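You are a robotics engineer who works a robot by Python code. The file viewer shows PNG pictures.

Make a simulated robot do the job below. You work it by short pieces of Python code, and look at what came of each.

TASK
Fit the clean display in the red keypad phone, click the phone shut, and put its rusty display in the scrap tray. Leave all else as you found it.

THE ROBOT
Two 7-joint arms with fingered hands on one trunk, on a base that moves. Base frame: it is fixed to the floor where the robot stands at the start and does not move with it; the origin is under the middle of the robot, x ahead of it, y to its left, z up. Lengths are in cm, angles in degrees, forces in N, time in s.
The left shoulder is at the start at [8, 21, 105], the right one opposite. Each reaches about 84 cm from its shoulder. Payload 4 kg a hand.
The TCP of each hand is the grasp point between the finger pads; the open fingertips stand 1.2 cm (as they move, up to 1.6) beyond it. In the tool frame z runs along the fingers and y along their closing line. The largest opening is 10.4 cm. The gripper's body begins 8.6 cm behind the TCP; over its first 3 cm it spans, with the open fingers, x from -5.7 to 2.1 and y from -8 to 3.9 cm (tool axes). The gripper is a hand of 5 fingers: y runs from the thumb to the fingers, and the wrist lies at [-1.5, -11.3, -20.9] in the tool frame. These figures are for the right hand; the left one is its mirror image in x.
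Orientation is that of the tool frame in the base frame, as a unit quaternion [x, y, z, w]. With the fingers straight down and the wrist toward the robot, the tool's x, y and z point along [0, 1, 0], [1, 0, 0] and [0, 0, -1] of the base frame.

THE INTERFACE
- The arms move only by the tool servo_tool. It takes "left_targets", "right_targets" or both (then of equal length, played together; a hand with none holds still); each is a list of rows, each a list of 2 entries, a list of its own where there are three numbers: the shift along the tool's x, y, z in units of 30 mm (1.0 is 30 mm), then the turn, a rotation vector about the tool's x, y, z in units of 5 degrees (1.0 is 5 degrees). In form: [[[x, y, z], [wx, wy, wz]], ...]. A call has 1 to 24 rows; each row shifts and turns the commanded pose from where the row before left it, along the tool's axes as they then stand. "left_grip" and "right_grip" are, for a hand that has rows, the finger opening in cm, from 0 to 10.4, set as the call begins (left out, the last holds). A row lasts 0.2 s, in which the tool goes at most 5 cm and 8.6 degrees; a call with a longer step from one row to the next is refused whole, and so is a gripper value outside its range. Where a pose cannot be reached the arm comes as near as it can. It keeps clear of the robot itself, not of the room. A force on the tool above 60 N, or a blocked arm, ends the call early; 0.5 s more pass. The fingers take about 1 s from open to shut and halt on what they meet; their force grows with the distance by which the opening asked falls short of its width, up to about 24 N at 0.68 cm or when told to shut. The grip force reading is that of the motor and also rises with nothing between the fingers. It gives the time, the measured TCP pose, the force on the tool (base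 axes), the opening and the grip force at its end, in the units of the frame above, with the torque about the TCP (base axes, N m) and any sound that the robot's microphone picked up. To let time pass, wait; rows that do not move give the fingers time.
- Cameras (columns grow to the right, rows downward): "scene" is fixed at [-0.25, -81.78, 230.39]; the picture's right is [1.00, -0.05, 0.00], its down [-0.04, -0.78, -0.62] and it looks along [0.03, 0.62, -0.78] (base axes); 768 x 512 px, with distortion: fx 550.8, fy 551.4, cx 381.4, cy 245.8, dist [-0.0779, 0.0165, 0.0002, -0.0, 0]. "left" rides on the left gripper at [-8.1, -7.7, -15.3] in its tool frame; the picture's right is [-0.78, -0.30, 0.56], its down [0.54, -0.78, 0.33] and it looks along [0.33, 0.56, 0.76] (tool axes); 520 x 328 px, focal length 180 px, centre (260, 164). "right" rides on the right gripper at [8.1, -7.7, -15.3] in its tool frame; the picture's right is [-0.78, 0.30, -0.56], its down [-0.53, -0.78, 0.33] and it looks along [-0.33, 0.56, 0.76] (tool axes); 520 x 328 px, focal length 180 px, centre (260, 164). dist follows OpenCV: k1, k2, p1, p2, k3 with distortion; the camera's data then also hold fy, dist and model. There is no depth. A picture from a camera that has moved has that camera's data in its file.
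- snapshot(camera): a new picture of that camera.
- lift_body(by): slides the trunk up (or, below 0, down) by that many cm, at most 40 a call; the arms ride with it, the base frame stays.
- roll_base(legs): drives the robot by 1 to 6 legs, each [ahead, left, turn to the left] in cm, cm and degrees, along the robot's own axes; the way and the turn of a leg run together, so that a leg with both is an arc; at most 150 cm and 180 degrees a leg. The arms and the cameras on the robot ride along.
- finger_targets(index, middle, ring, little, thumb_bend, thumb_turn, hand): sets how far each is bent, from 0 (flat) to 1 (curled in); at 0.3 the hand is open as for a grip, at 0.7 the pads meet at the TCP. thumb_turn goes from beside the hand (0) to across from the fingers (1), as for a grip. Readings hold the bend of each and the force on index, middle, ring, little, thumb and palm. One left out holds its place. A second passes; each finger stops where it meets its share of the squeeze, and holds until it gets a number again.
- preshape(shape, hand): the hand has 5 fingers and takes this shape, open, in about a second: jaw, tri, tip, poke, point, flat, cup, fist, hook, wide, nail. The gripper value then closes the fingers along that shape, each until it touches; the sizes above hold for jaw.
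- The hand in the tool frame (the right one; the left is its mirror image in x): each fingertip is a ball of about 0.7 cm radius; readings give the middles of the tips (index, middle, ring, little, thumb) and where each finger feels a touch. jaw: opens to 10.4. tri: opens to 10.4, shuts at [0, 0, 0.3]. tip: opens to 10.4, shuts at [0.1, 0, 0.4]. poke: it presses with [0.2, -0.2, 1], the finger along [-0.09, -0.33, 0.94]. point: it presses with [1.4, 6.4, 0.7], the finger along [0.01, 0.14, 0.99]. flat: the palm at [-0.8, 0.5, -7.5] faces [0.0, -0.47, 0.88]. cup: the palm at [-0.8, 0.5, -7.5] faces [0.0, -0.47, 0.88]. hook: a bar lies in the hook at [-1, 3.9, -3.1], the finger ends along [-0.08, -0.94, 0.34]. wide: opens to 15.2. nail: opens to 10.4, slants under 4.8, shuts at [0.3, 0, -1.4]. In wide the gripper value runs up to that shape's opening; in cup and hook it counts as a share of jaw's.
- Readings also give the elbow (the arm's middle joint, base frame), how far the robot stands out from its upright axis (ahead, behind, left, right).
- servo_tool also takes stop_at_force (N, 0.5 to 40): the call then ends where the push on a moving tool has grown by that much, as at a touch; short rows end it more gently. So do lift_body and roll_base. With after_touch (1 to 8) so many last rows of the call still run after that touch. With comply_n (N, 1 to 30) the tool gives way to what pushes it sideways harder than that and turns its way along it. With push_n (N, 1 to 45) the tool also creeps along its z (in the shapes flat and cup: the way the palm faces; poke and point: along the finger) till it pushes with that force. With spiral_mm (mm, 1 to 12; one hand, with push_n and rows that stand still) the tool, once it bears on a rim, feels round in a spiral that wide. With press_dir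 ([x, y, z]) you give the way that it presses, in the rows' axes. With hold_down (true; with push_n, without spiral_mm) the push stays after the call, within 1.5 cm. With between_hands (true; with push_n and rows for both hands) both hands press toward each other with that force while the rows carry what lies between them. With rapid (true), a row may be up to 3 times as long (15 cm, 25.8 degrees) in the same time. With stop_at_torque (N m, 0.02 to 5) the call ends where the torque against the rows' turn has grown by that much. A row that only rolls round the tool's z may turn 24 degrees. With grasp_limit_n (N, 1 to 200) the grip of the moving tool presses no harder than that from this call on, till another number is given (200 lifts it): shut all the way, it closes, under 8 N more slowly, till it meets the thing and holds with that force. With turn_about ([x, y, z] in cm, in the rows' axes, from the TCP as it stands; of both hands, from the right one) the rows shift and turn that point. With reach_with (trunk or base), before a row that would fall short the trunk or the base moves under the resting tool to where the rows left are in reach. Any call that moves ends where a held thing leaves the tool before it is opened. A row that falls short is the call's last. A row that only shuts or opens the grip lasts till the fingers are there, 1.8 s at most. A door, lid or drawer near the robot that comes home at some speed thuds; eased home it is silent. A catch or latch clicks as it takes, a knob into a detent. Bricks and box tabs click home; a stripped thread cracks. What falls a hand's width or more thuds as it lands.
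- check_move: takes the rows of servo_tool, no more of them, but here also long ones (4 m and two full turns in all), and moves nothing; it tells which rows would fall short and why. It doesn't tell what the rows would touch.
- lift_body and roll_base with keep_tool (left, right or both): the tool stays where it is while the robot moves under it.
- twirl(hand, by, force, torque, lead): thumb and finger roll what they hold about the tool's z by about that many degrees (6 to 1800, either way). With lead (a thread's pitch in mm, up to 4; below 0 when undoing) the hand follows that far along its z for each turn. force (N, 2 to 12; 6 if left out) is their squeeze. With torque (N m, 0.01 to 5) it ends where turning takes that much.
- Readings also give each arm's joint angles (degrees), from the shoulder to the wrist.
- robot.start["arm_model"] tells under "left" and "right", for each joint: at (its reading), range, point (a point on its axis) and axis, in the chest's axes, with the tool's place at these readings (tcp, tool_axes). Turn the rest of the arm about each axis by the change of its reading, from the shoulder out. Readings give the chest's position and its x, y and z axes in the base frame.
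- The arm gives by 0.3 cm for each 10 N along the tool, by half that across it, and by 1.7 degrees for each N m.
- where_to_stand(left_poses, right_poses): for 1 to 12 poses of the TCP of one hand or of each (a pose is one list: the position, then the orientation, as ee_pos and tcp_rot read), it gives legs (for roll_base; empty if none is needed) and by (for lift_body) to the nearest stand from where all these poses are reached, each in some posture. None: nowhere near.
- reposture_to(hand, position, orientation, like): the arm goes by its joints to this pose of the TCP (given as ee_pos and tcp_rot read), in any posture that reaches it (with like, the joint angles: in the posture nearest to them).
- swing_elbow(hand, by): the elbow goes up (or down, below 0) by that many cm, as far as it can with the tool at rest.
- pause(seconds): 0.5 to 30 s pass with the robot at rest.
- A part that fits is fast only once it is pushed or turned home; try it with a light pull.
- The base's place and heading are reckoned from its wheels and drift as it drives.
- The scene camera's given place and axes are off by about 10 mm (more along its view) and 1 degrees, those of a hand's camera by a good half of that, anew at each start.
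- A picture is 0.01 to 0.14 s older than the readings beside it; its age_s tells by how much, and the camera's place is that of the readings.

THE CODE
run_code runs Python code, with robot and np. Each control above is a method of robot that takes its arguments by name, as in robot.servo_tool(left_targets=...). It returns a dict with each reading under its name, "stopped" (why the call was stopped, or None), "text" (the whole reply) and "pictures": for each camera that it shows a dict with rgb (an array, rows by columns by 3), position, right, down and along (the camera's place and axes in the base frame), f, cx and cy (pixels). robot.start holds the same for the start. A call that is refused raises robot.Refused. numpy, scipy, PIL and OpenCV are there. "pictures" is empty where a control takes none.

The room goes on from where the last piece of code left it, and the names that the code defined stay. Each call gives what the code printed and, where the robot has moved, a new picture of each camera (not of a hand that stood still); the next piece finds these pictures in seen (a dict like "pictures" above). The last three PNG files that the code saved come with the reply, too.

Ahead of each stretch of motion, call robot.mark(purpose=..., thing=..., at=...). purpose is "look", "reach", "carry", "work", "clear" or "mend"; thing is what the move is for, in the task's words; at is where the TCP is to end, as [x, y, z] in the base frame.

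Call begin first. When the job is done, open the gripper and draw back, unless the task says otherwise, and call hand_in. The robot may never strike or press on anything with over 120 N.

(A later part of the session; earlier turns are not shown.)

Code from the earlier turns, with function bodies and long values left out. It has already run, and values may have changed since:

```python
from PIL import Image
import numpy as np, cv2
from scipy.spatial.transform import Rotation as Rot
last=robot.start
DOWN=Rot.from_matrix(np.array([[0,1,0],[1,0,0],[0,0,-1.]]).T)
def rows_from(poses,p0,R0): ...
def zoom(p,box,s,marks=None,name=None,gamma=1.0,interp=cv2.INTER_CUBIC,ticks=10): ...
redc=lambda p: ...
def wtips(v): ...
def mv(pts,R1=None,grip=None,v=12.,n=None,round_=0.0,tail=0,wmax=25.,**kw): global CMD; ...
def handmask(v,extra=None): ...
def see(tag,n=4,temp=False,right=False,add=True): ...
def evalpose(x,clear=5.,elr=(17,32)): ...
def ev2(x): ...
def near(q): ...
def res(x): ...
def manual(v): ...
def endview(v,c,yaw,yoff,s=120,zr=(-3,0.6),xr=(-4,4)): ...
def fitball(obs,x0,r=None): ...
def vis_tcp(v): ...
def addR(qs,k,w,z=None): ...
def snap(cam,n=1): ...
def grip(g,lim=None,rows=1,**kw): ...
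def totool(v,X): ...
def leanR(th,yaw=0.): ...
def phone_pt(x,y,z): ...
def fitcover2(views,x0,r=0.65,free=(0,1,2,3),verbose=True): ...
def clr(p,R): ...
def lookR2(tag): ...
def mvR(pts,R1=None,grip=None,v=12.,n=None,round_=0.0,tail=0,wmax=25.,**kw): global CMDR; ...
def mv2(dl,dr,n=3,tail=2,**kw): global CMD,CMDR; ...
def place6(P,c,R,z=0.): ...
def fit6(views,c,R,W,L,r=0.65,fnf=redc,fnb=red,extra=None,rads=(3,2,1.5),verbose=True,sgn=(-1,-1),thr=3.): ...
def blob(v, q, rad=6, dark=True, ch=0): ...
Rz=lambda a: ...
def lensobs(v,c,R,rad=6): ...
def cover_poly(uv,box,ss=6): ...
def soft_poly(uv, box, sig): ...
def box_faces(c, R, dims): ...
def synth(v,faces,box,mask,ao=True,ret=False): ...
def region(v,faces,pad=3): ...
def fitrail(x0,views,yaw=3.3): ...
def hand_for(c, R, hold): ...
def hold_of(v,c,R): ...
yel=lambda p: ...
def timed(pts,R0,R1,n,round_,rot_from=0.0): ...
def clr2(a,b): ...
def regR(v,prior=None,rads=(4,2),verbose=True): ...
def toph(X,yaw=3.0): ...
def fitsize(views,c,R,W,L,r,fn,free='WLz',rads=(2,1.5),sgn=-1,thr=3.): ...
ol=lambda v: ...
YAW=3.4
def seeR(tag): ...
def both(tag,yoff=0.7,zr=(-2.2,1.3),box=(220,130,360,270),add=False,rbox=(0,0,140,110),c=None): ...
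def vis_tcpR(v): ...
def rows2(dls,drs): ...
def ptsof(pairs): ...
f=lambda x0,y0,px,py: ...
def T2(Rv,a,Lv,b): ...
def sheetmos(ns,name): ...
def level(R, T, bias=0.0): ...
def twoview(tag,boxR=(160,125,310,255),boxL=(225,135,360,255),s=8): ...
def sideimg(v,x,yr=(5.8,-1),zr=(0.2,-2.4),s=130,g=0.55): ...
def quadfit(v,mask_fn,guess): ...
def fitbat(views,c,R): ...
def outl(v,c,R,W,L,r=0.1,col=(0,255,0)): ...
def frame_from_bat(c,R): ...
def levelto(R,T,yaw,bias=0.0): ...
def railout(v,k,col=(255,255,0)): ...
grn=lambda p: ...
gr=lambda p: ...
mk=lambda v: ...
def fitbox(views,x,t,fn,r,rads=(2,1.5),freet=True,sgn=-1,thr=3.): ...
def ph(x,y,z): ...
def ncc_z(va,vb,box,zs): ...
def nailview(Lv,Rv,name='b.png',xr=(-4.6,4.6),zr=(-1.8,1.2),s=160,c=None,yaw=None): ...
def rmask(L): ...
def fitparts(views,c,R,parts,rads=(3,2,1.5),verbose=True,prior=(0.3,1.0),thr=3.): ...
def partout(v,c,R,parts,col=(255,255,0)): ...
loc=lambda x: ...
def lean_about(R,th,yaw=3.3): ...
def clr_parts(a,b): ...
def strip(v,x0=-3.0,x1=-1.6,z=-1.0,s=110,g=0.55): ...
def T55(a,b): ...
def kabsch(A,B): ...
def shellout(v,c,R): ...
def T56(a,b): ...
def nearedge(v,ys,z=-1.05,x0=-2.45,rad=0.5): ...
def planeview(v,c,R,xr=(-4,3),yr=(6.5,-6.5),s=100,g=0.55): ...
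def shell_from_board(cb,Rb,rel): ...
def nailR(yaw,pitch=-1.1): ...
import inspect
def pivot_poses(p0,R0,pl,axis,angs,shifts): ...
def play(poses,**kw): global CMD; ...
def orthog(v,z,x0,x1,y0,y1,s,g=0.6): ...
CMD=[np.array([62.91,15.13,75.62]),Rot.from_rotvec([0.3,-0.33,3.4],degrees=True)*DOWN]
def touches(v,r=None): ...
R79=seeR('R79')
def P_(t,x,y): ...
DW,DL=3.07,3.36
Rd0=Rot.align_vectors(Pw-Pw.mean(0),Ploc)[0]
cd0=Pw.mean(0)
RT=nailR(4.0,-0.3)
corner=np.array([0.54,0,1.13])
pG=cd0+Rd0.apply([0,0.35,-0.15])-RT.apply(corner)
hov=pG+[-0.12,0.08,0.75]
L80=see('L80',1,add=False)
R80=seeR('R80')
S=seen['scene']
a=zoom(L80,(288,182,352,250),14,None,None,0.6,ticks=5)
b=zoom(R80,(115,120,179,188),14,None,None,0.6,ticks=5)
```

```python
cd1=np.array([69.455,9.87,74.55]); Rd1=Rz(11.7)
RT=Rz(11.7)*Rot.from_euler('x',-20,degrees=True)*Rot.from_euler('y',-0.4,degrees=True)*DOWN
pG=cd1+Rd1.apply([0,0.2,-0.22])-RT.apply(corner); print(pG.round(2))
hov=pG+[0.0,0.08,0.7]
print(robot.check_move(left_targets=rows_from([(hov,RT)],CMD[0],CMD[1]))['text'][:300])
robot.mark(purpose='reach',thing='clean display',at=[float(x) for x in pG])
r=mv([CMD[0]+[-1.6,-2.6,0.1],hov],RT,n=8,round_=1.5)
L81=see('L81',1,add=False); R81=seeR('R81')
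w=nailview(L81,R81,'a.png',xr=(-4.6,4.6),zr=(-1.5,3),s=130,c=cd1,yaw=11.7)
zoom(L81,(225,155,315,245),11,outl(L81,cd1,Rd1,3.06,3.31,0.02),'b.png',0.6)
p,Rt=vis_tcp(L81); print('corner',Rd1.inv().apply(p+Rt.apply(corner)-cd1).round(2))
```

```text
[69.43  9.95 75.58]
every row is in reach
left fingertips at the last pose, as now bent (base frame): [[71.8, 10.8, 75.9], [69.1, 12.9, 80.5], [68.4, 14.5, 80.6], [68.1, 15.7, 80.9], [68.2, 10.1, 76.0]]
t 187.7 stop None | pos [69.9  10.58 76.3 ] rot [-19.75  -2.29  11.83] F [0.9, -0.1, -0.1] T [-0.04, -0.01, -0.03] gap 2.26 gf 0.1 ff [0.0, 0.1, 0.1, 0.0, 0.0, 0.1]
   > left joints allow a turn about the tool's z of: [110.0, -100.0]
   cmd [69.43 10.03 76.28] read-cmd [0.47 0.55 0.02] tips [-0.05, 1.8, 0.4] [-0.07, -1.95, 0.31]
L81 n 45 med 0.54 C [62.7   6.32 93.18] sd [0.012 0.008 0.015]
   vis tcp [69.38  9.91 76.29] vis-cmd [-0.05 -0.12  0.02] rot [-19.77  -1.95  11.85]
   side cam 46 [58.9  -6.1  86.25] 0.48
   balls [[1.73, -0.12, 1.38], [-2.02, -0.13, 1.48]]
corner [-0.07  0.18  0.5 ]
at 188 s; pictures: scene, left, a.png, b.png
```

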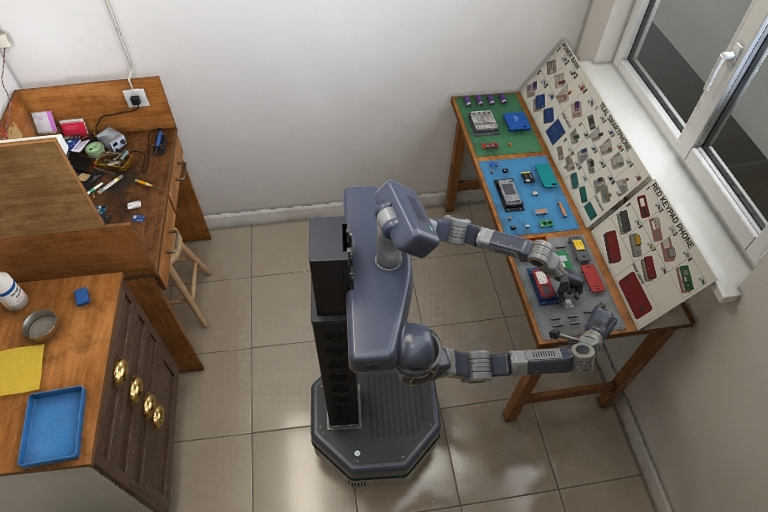

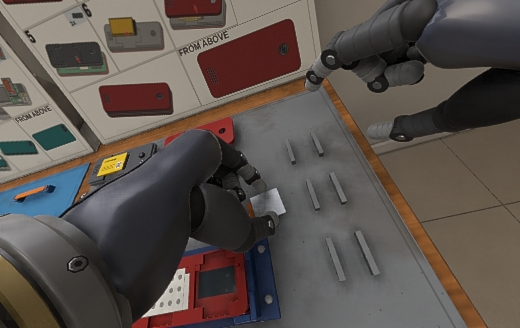

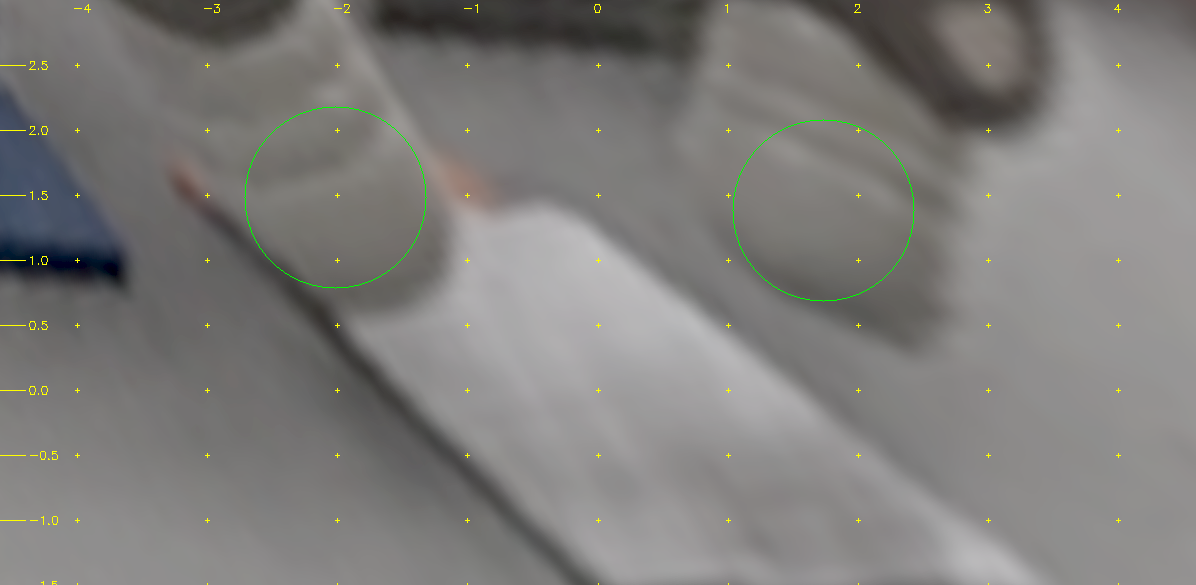

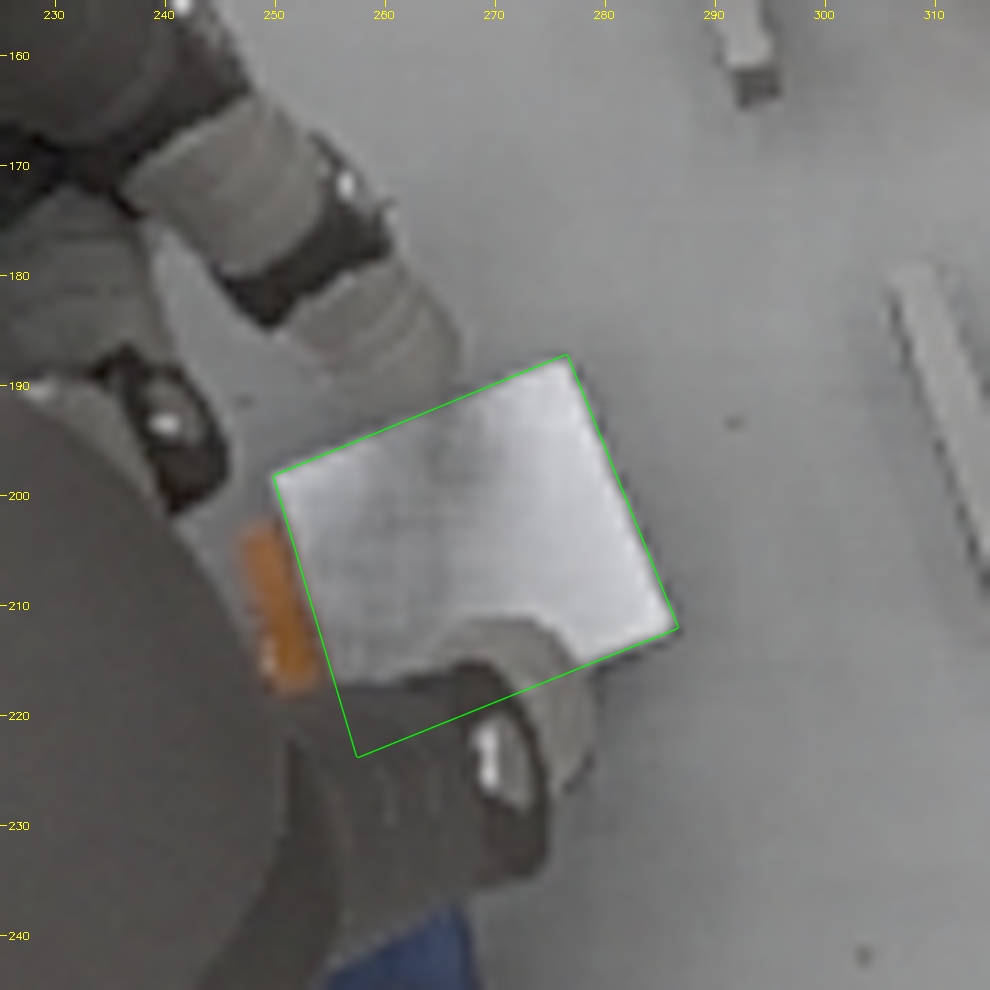

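```python
RT=Rot.from_rotvec(np.radians(-0.7)*Rd1.apply([0,1,0]))*CMD[1]
tgt=CMD[0]+Rd1.apply([0.13,0.03,-0.76])
robot.mark(purpose='reach',thing='clean display',at=[float(x) for x in tgt])
r=mv([CMD[0]+Rd1.apply([0.13,0.03,-0.3]),tgt],RT,n=5,round_=0.2); print(r['left_touch'])
L82=see('L82',1,add=False); print('touch',[None if t is None else Rd1.inv().apply(vis_tcp(L82)[0]+vis_tcp(L82)[1].apply(t)-cd1).round(2) for t in (r['left_touch'][0],r['left_touch'][4])])
print(Rd1.inv().apply(wtips(L82)[[0,4]]-cd1).round(2))
zoom(L82,(225,155,315,245),11,outl(L82,cd1,Rd1,3.06,3.31,0.02),'b.png',0.6)
```

```text
t 189.7 stop None | pos [70.08 10.6  75.66] rot [-19.32  -3.18  11.5 ] F [-1.0, -1.2, 2.4] T [-0.02, 0.08, -0.02] gap 1.98 gf 0.0 ff [0.0, 0.1, 0.0, 0.0, 3.4, 0.0]
   > left joints allow a turn about the tool's z of: [100.0, -100.0]
   cmd [69.55 10.08 75.52] read-cmd [0.53 0.52 0.14] tips [-0.05, 1.8, 0.4] [-0.1, -1.95, 0.37]
[None, None, None, None, [0.45, -2.1, 1.25]]
L82 n 43 med 0.51 C [62.58  6.32 92.4 ] sd [0.011 0.008 0.014]
   vis tcp [69.53 10.01 75.65] vis-cmd [-0.03 -0.07  0.13] rot [-19.49  -2.87  11.65]
touch [None, array([-1.98,  0.12, -0.26])]
[[ 1.9  -0.05  0.77]
 [-1.85 -0.1   0.76]]
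at 190 s; pictures: scene, left, b.png
```

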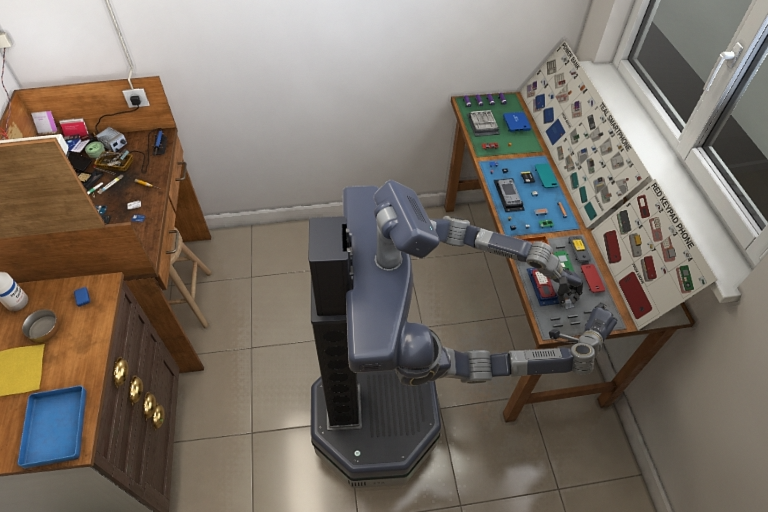

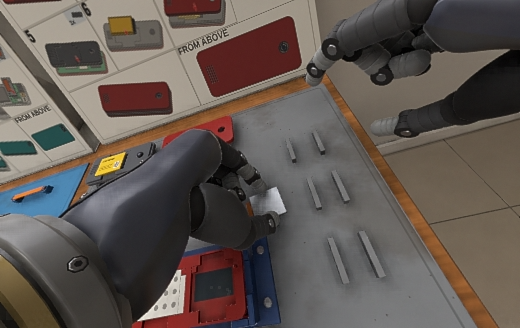

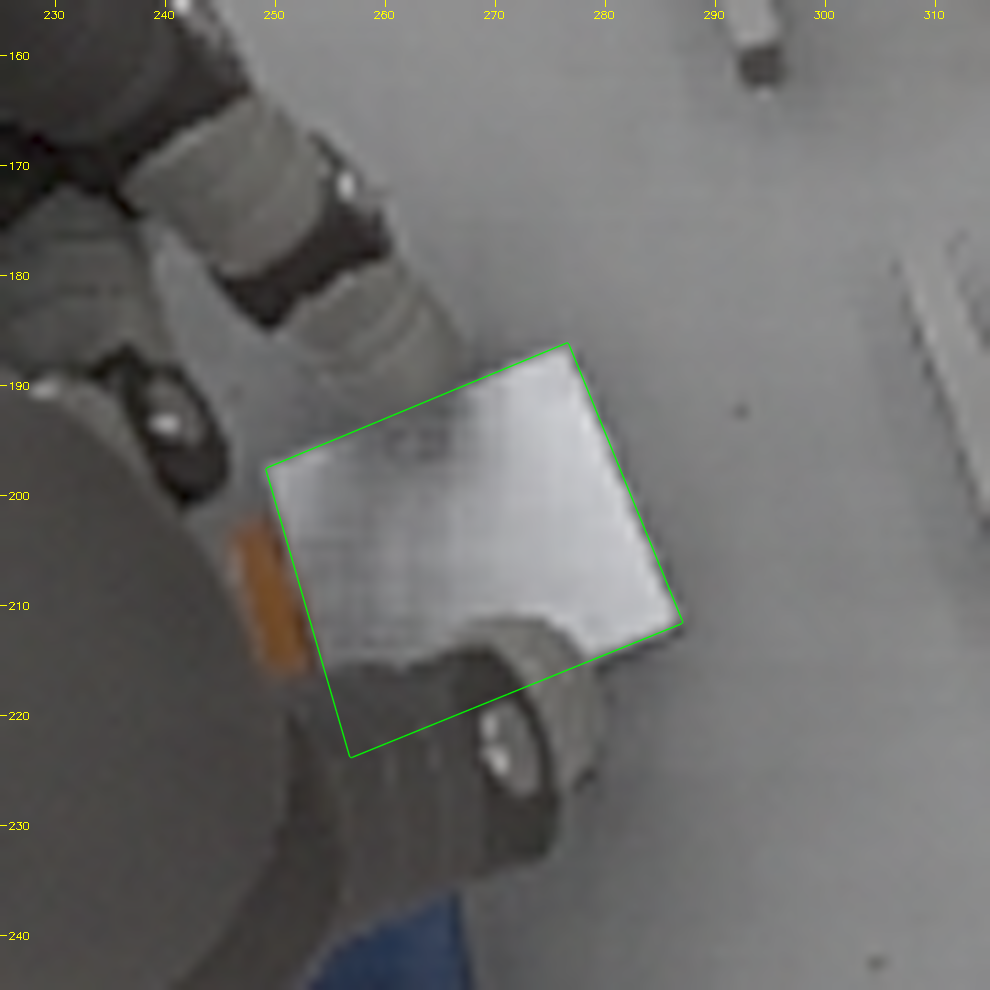

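```python
RT=Rot.from_rotvec(np.radians(1.4)*Rd1.apply([0,1,0]))*CMD[1]
tgt=CMD[0]+[0.03,0,0.02]
robot.mark(purpose='reach',thing='clean display',at=[float(x) for x in tgt])
r=mv([tgt],RT,grip=0.4,n=2,tail=5,grasp_limit_n=8); print(r['left_touch'])
L83=see('L83',1,add=False); R83=seeR('R83')
def loc_touch(v,c,R,r=None):
    r=r or last; p,Rt=vis_tcp(v); return [None if t is None else R.inv().apply(p+Rt.apply(t)-c).round(2).tolist() for t in (r['left_touch'][0],r['left_touch'][4])]
print('touch',loc_touch(L83,cd1,Rd1)); print(Rd1.inv().apply(wtips(L83)[[0,4]]-cd1).round(2))
zoom(L83,(225,155,315,245),11,outl(L83,cd1,Rd1,3.06,3.31,0.02),'b.png',0.6)
zoom(R83,(110,110,190,185),12,outl(R83,cd1,Rd1,3.06,3.31,0.02),'a.png',0.6)
```

```text
t 191.1 stop None | pos [70.27 10.8  75.62] rot [-19.66  -1.88  11.91] F [0.3, -0.4, 3.6] T [0.0, -0.04, 0.0] gap 1.26 gf 8.0 ff [8.5, 0.0, 0.0, 0.1, 15.1, 0.0]
   > left joints allow a turn about the tool's z of: [100.0, -90.0]
   cmd [69.58 10.08 75.54] read-cmd [0.69 0.72 0.08] tips [-0.08, 1.39, 0.43] [-0.15, -1.42, 0.35]
[[0.27, 1.44, 1.08], None, None, None, [0.05, -1.51, 1.06]]
L83 n 39 med 0.5 C [63.02  6.51 92.53] sd [0.013 0.009 0.022]
   vis tcp [69.58 10.07 75.59] vis-cmd [-0.01 -0.01  0.05] rot [-19.79  -1.53  11.93]
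   side cam 46 [58.88 -6.1  86.24] 0.54
touch [[1.59, 0.07, -0.08], [-1.36, -0.14, 0.04]]
[[ 1.55 -0.04  0.65]
 [-1.26 -0.09  0.78]]
at 191 s; pictures: scene, left, b.png, a.png
```

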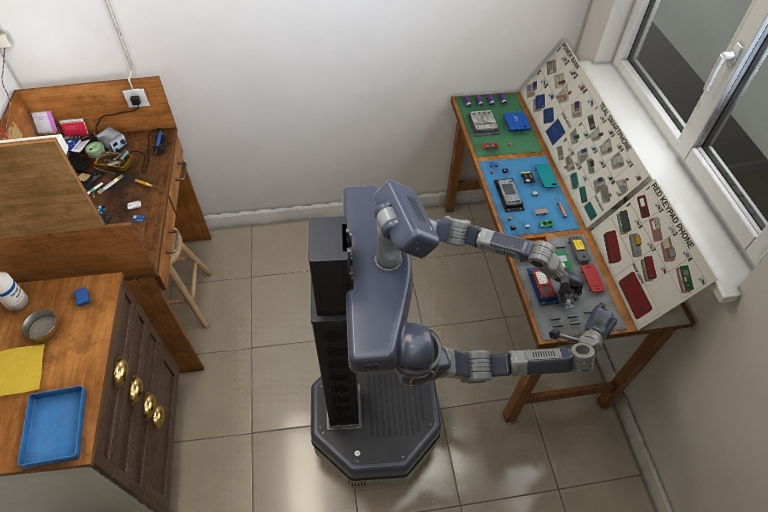

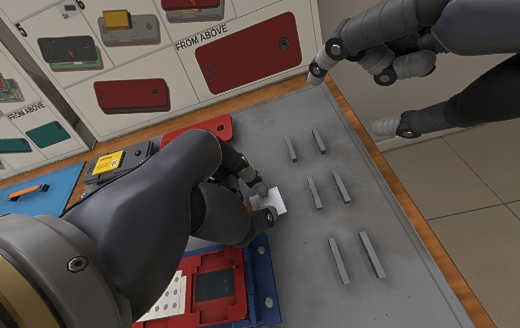

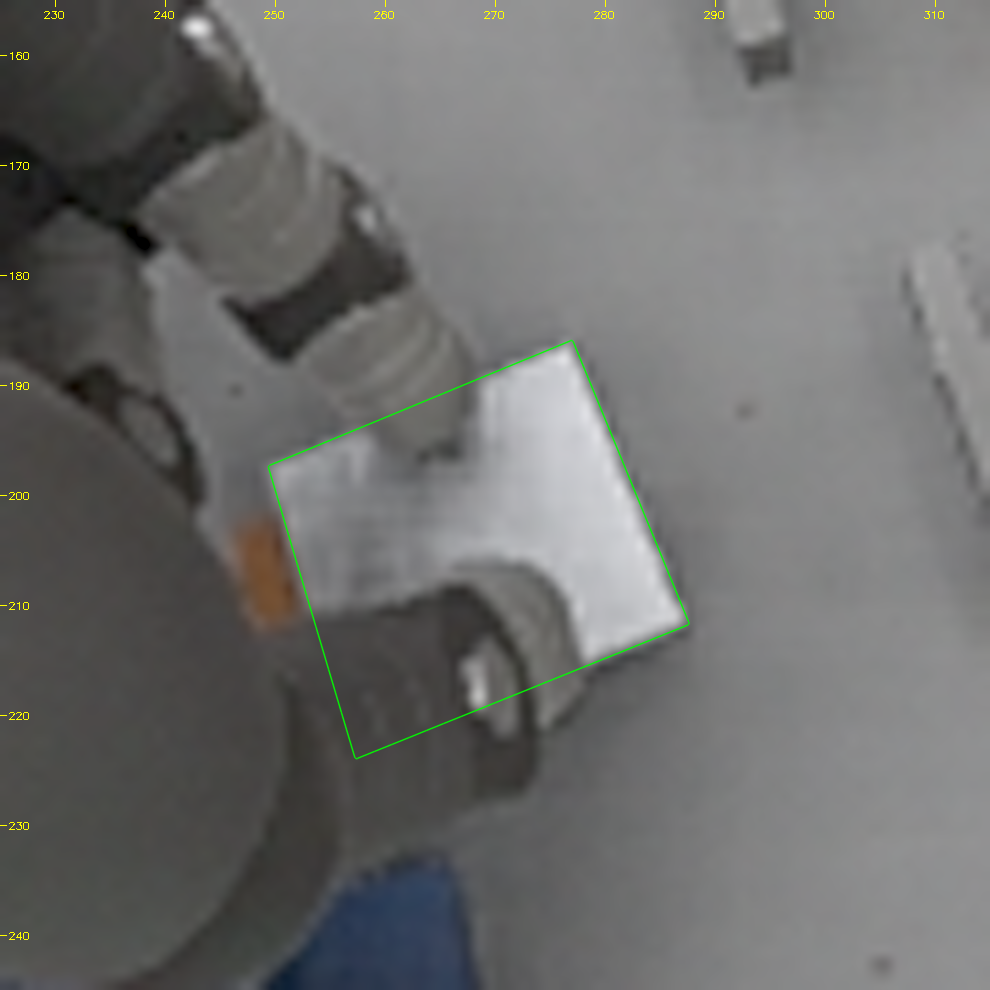

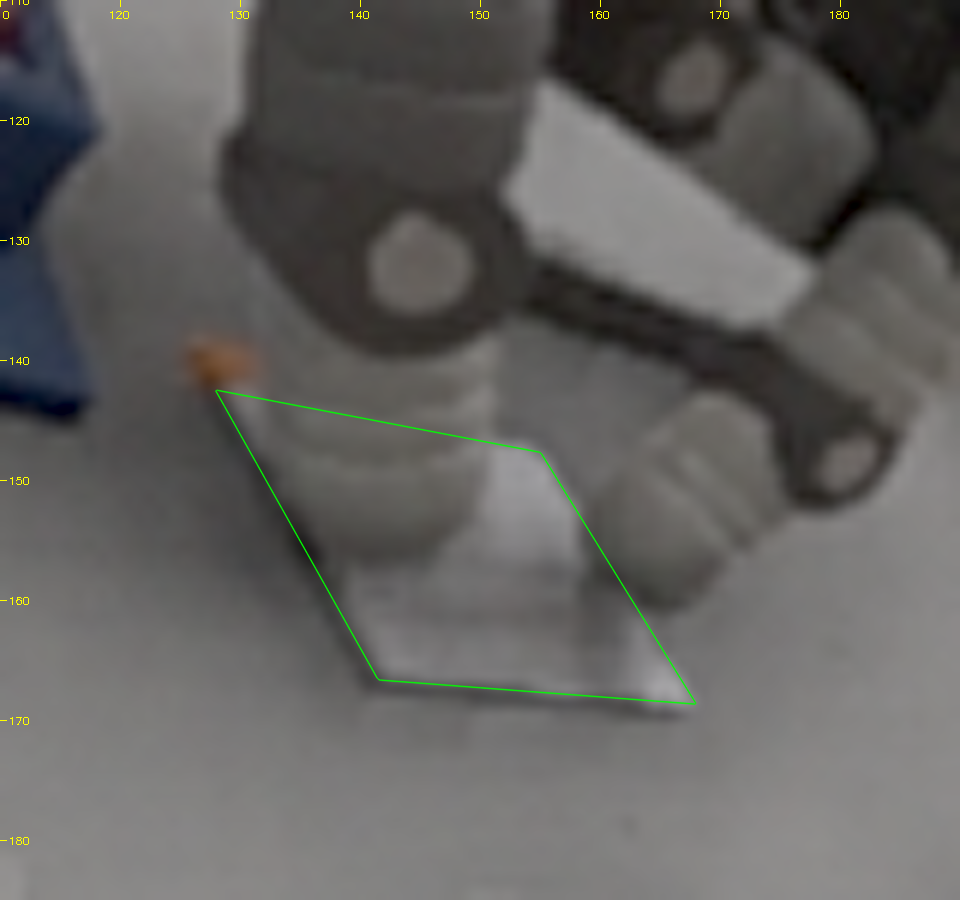

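```python
offD=CMD[1].inv().apply(cd1-CMD[0]-[0,0,0.05]); relD=CMD[1].inv()*Rd1
cS=ph(-0.02,-3.1,-1.1); RS=Rz(3.3)
RT=RS*relD.inv(); pS=cS-RT.apply(offD); print(pS.round(2))
hov=pS+[0,0,0.95]
robot.mark(purpose='carry',thing='clean display',at=[float(x) for x in pS])
poses=timed([CMD[0],CMD[0]+[0,0,4.0],hov+[0.3,-0.1,1.3],hov],CMD[1],RT,14,1.5,(0.15,0.85))
r=play(poses); print(r['left_touch'],r['left_fingertips'][0],r['left_fingertips'][4])
L84=see('L84',1,add=False); R84=seeR('R84')
p,Rt=vis_tcp(L84); p3,Rt3=vis_tcp(L83); HD=(Rt3.inv().apply(cd1-p3),Rt3.inv()*Rd1); cg,Rg=p+Rt.apply(HD[0]),Rt*HD[1]; print(toph(cg,YAW),Rg.as_euler('ZXY',degrees=True).round(2))
zoom(L84,(225,155,315,245),11,outl(L84,cg,Rg,3.06,3.31,0.02),'b.png',0.6)
zoom(R84,(15,35,125,125),10,outl(R84,cg,Rg,3.06,3.31,0.02),'a.png',0.6)
```

```text
[63.09 14.88 77.37]
t 194.2 stop None | pos [63.73 15.37 78.23] rot [-19.96  -0.08   3.75] F [-0.7, -0.2, -0.2] T [-0.01, 0.01, 0.01] gap 1.14 gf 3.7 ff [3.8, 0.1, 0.0, 0.0, 8.6, 0.0]
   > left joints allow a turn about the tool's z of: [130.0, -140.0]
   cmd [63.09 14.88 78.32] read-cmd [ 0.64  0.49 -0.09]
[[0.39, 1.51, 1.1], None, None, None, [0.16, -1.48, 1.14]] [-0.08, 1.39, 0.43] [0.02, -1.35, 0.29]
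L84 n 68 med 0.43 C [56.17 12.3  95.19] sd [0.007 0.006 0.012]
   vis tcp [63.12 14.84 78.23] vis-cmd [ 0.03 -0.05 -0.09] rot [-19.96   0.06   3.75]
   side cam 49 [58.9  -6.08 86.23] 0.52
[ 0.02 -3.15 -0.24] [ 3.42 -0.13  0.16]
at 194 s; pictures: scene, left, b.png, a.png
```

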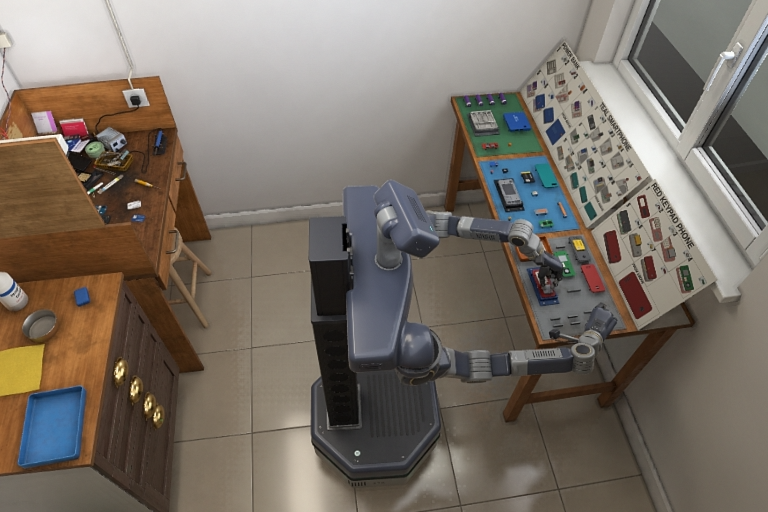

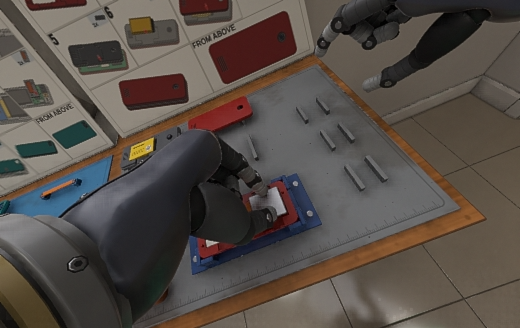

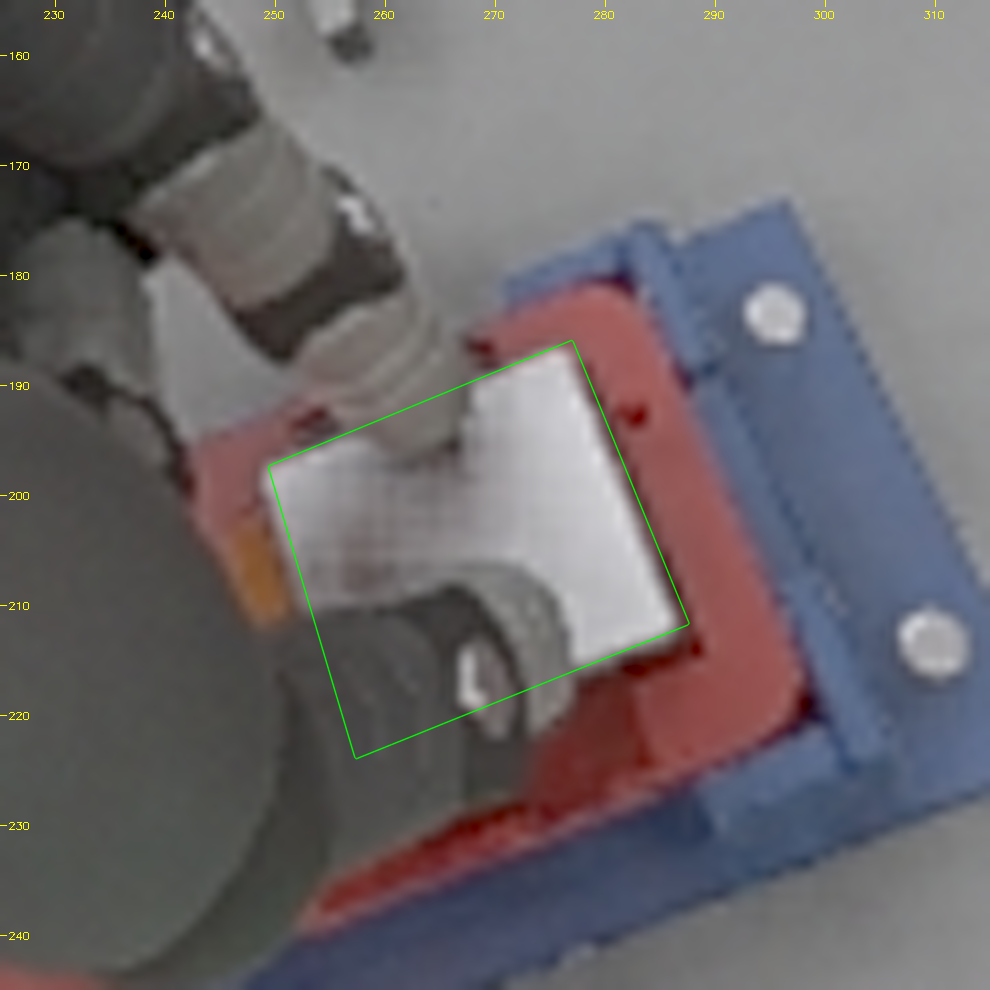

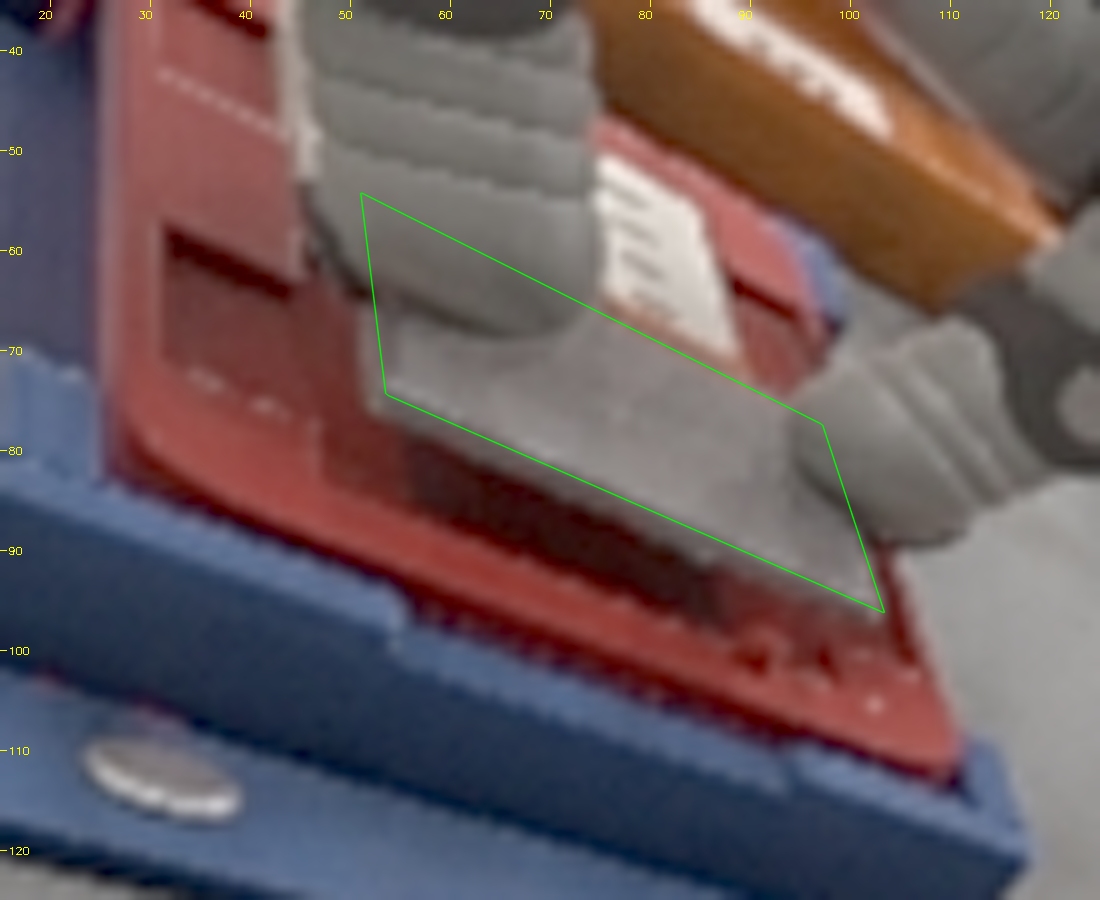

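```python
c0=ph(0,0,-1.08)
ims=[planeview(v,c0,Rz(YAW),(-2.8,2.8),(0.2,-6),150,0.6) for v in (L81,L80,L84,R83)]
Image.fromarray(np.vstack([np.hstack(ims[:2]),np.hstack(ims[2:])])).save('a.png')
c1=ph(0,0,-0.24)
ims=[planeview(v,c1,Rz(YAW),(-2.8,2.8),(0.2,-6),150,0.6) for v in (L84,R84)]
Image.fromarray(np.hstack(ims)).save('b.png')
```

```text
at 194 s; pictures: a.png, b.png
```

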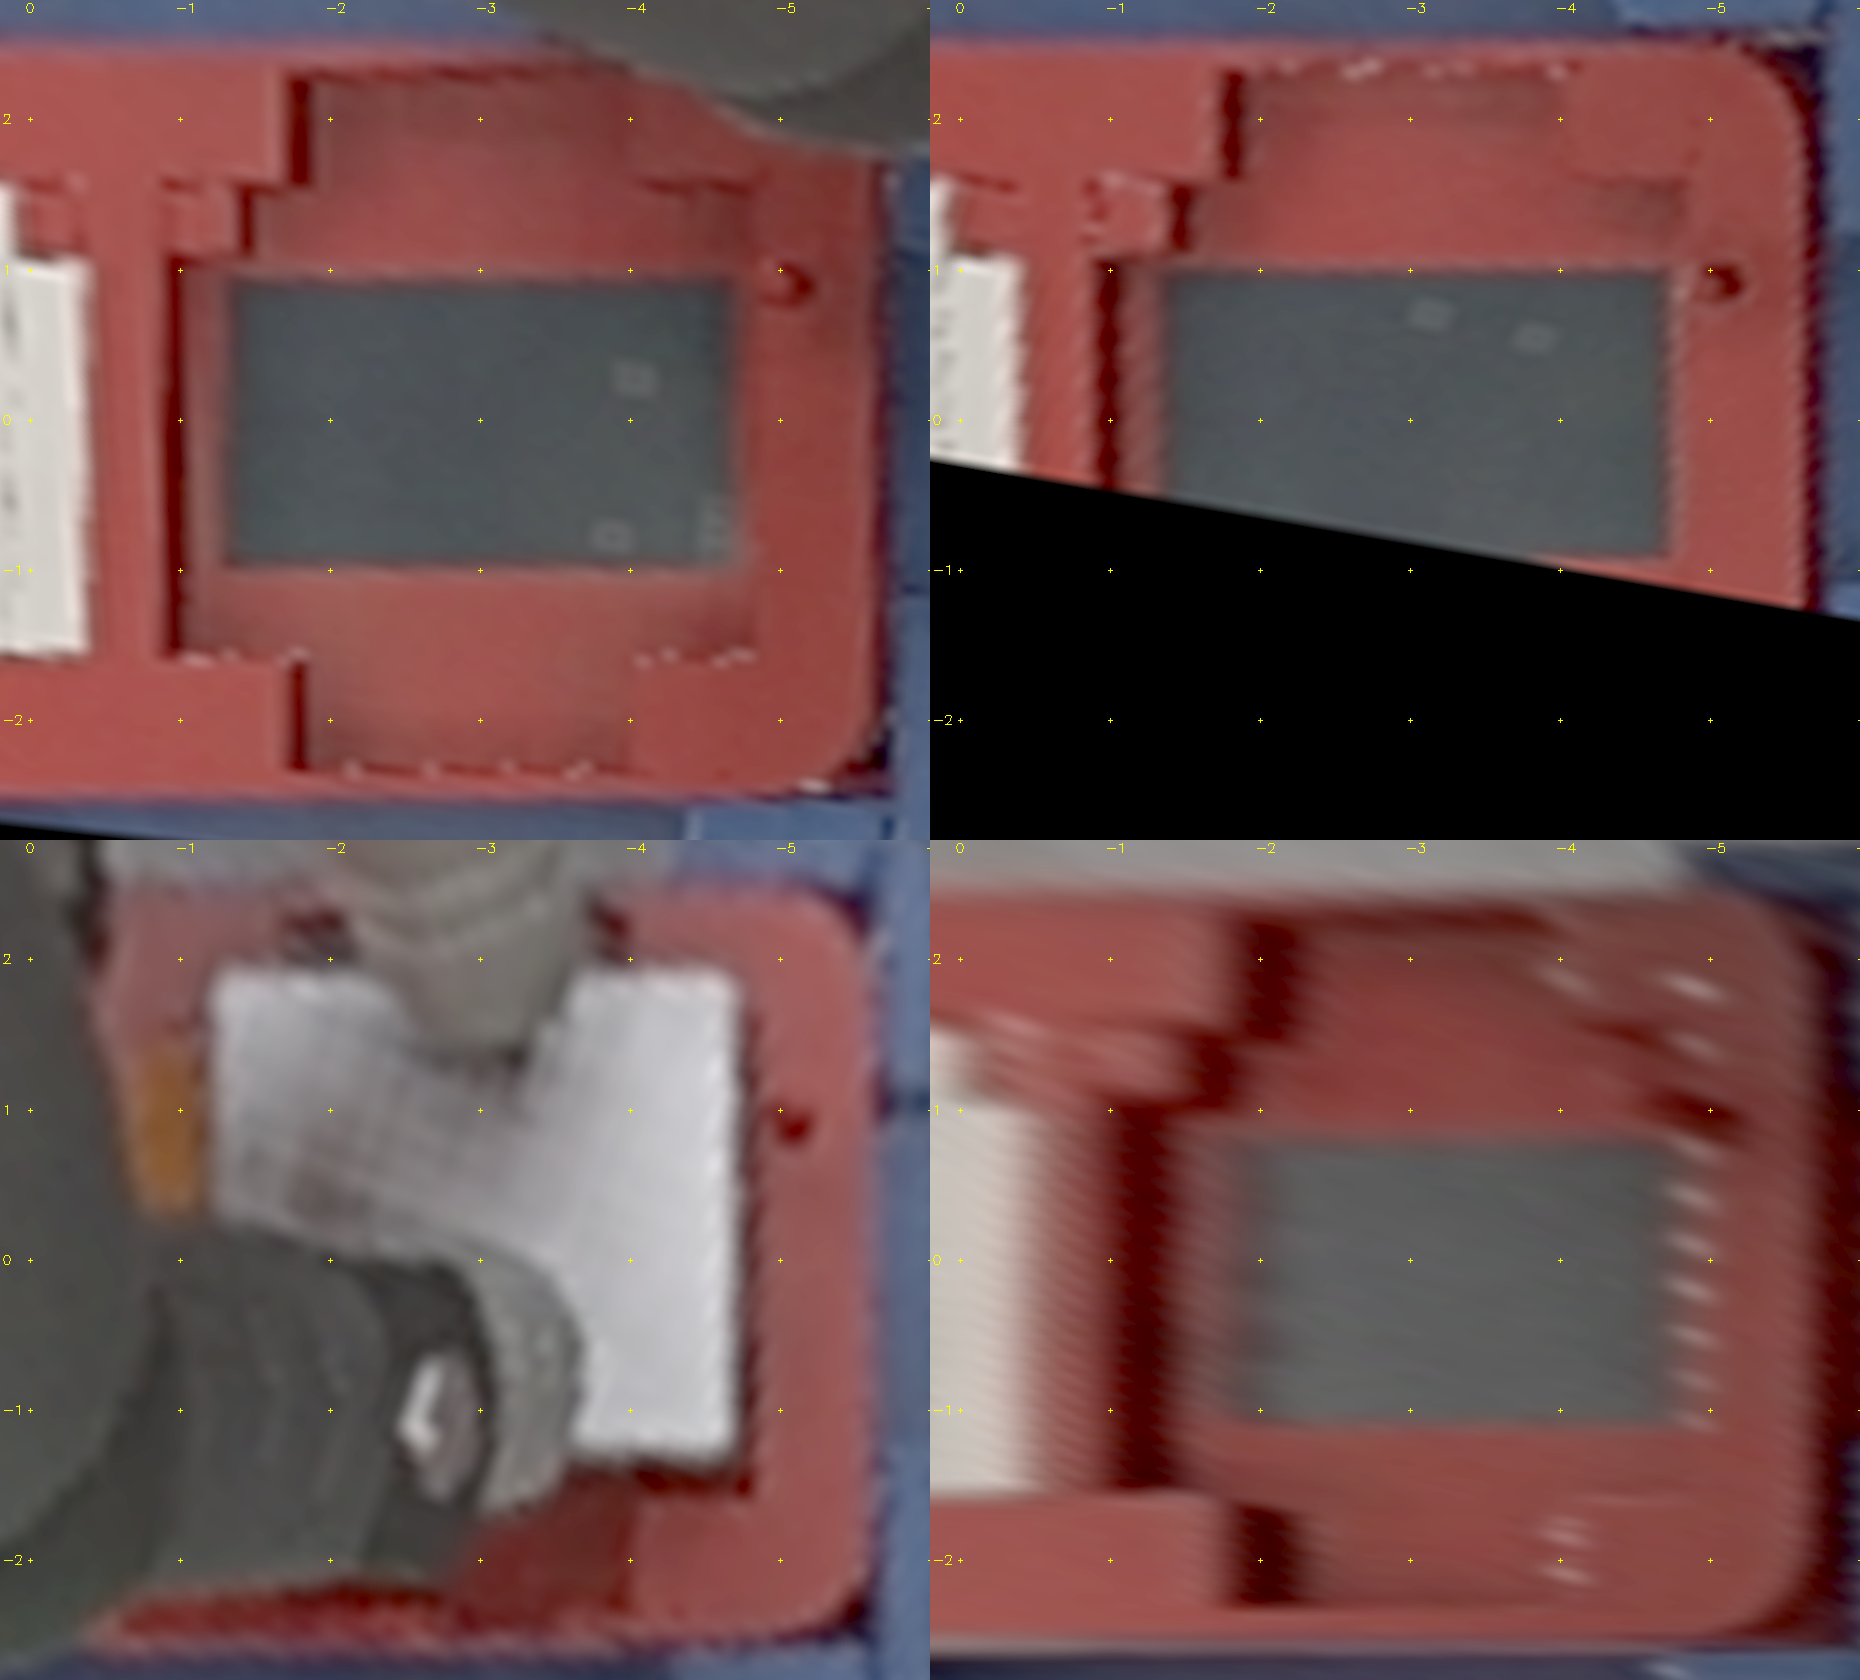

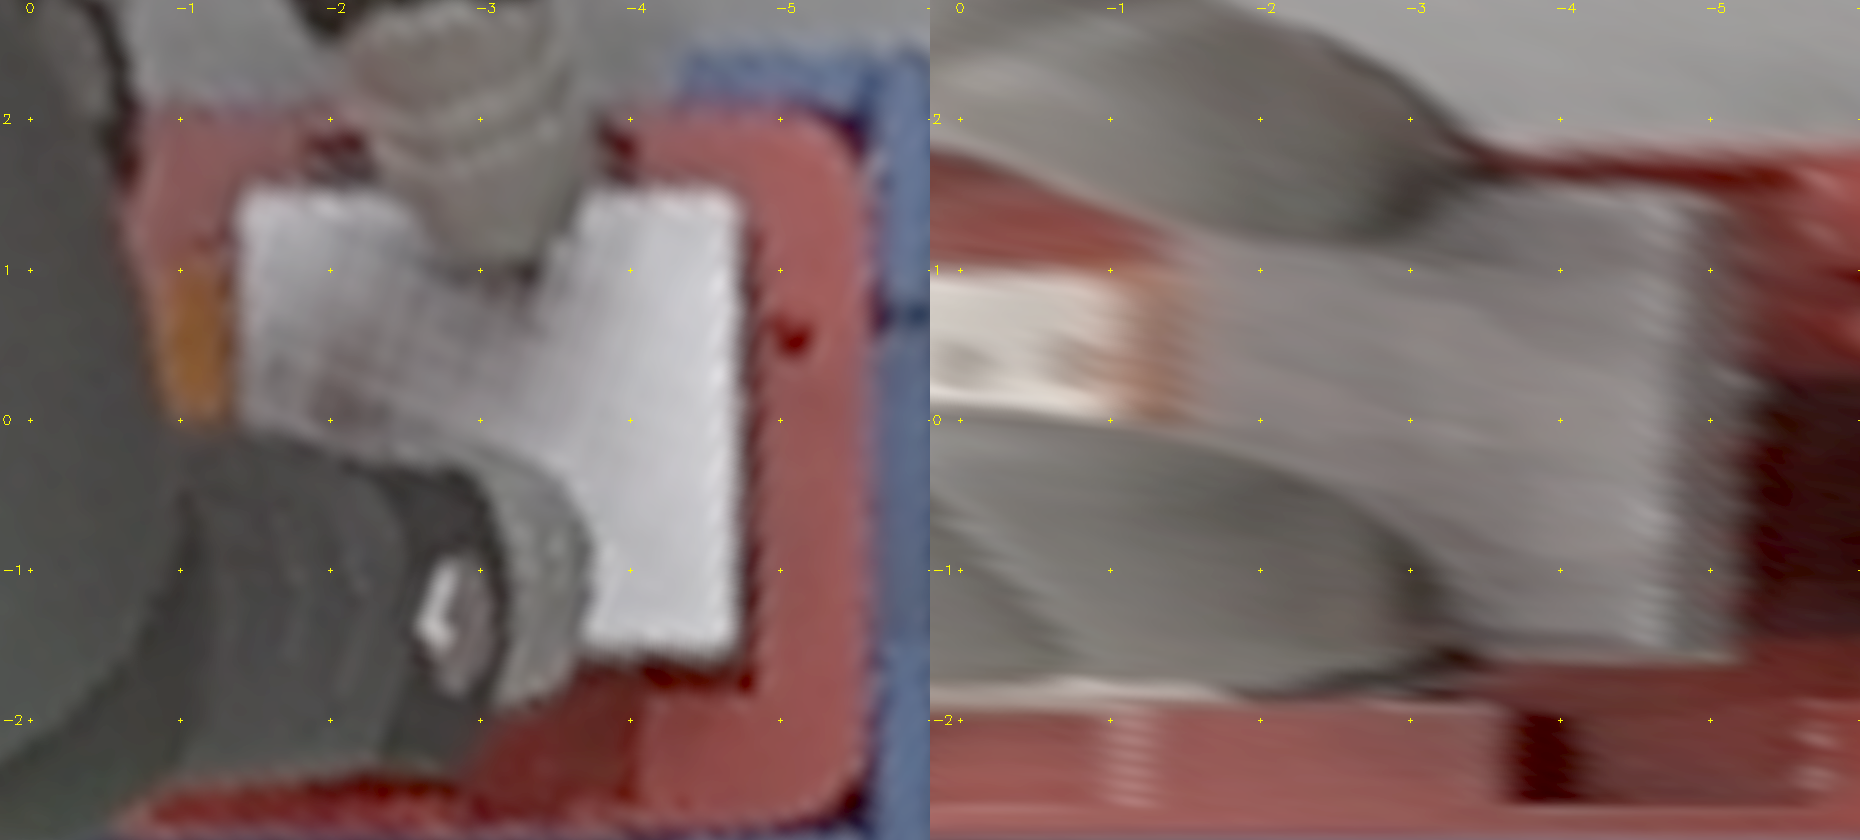

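```python
tgt=CMD[0]+Rz(YAW).apply([-0.025,-0.04,-0.52])
robot.mark(purpose='carry',thing='clean display',at=[float(x) for x in pS])
r=mv([tgt],n=4); print(r['left_touch'])
L85=see('L85',1,add=False); R85=seeR('R85')
p,Rt=vis_tcp(L85); cg,Rg=p+Rt.apply(HD[0]),Rt*HD[1]; zt=toph(cg,YAW); print(zt,Rg.as_euler('ZXY',degrees=True).round(2))
ims=[planeview(v,ph(0,0,z),Rz(YAW),(-2.8,2.8),(0.2,-6),150,0.6) for z in (zt[2],-1.08) for v in (L85,R85)]
Image.fromarray(np.vstack([np.hstack(ims[:2]),np.hstack(ims[2:])])).save('a.png')
```

```text
t 195.6 stop None | pos [63.65 15.35 77.81] rot [-19.96  -0.08   3.75] F [-0.3, -0.1, 0.0] T [0.0, 0.01, 0.02] gap 1.14 gf 3.6 ff [3.7, 0.1, 0.0, 0.1, 8.6, 0.1]
   > left joints allow a turn about the tool's z of: [130.0, -140.0]
   cmd [63.07 14.84 77.8 ] read-cmd [0.58 0.51 0.01] tips [-0.08, 1.39, 0.43] [0.02, -1.35, 0.29]
[[0.31, 1.5, 1.13], None, None, None, [0.24, -1.46, 1.13]]
L85 n 67 med 0.41 C [56.16 12.28 94.7 ] sd [0.006 0.006 0.011]
   vis tcp [63.1  14.82 77.74] vis-cmd [ 0.03 -0.03 -0.06] rot [-19.97   0.1    3.78]
   side cam 49 [58.9  -6.08 86.23] 0.46
[-0.01 -3.17 -0.73] [ 3.43 -0.14  0.21]
at 196 s; pictures: scene, left, a.png
```

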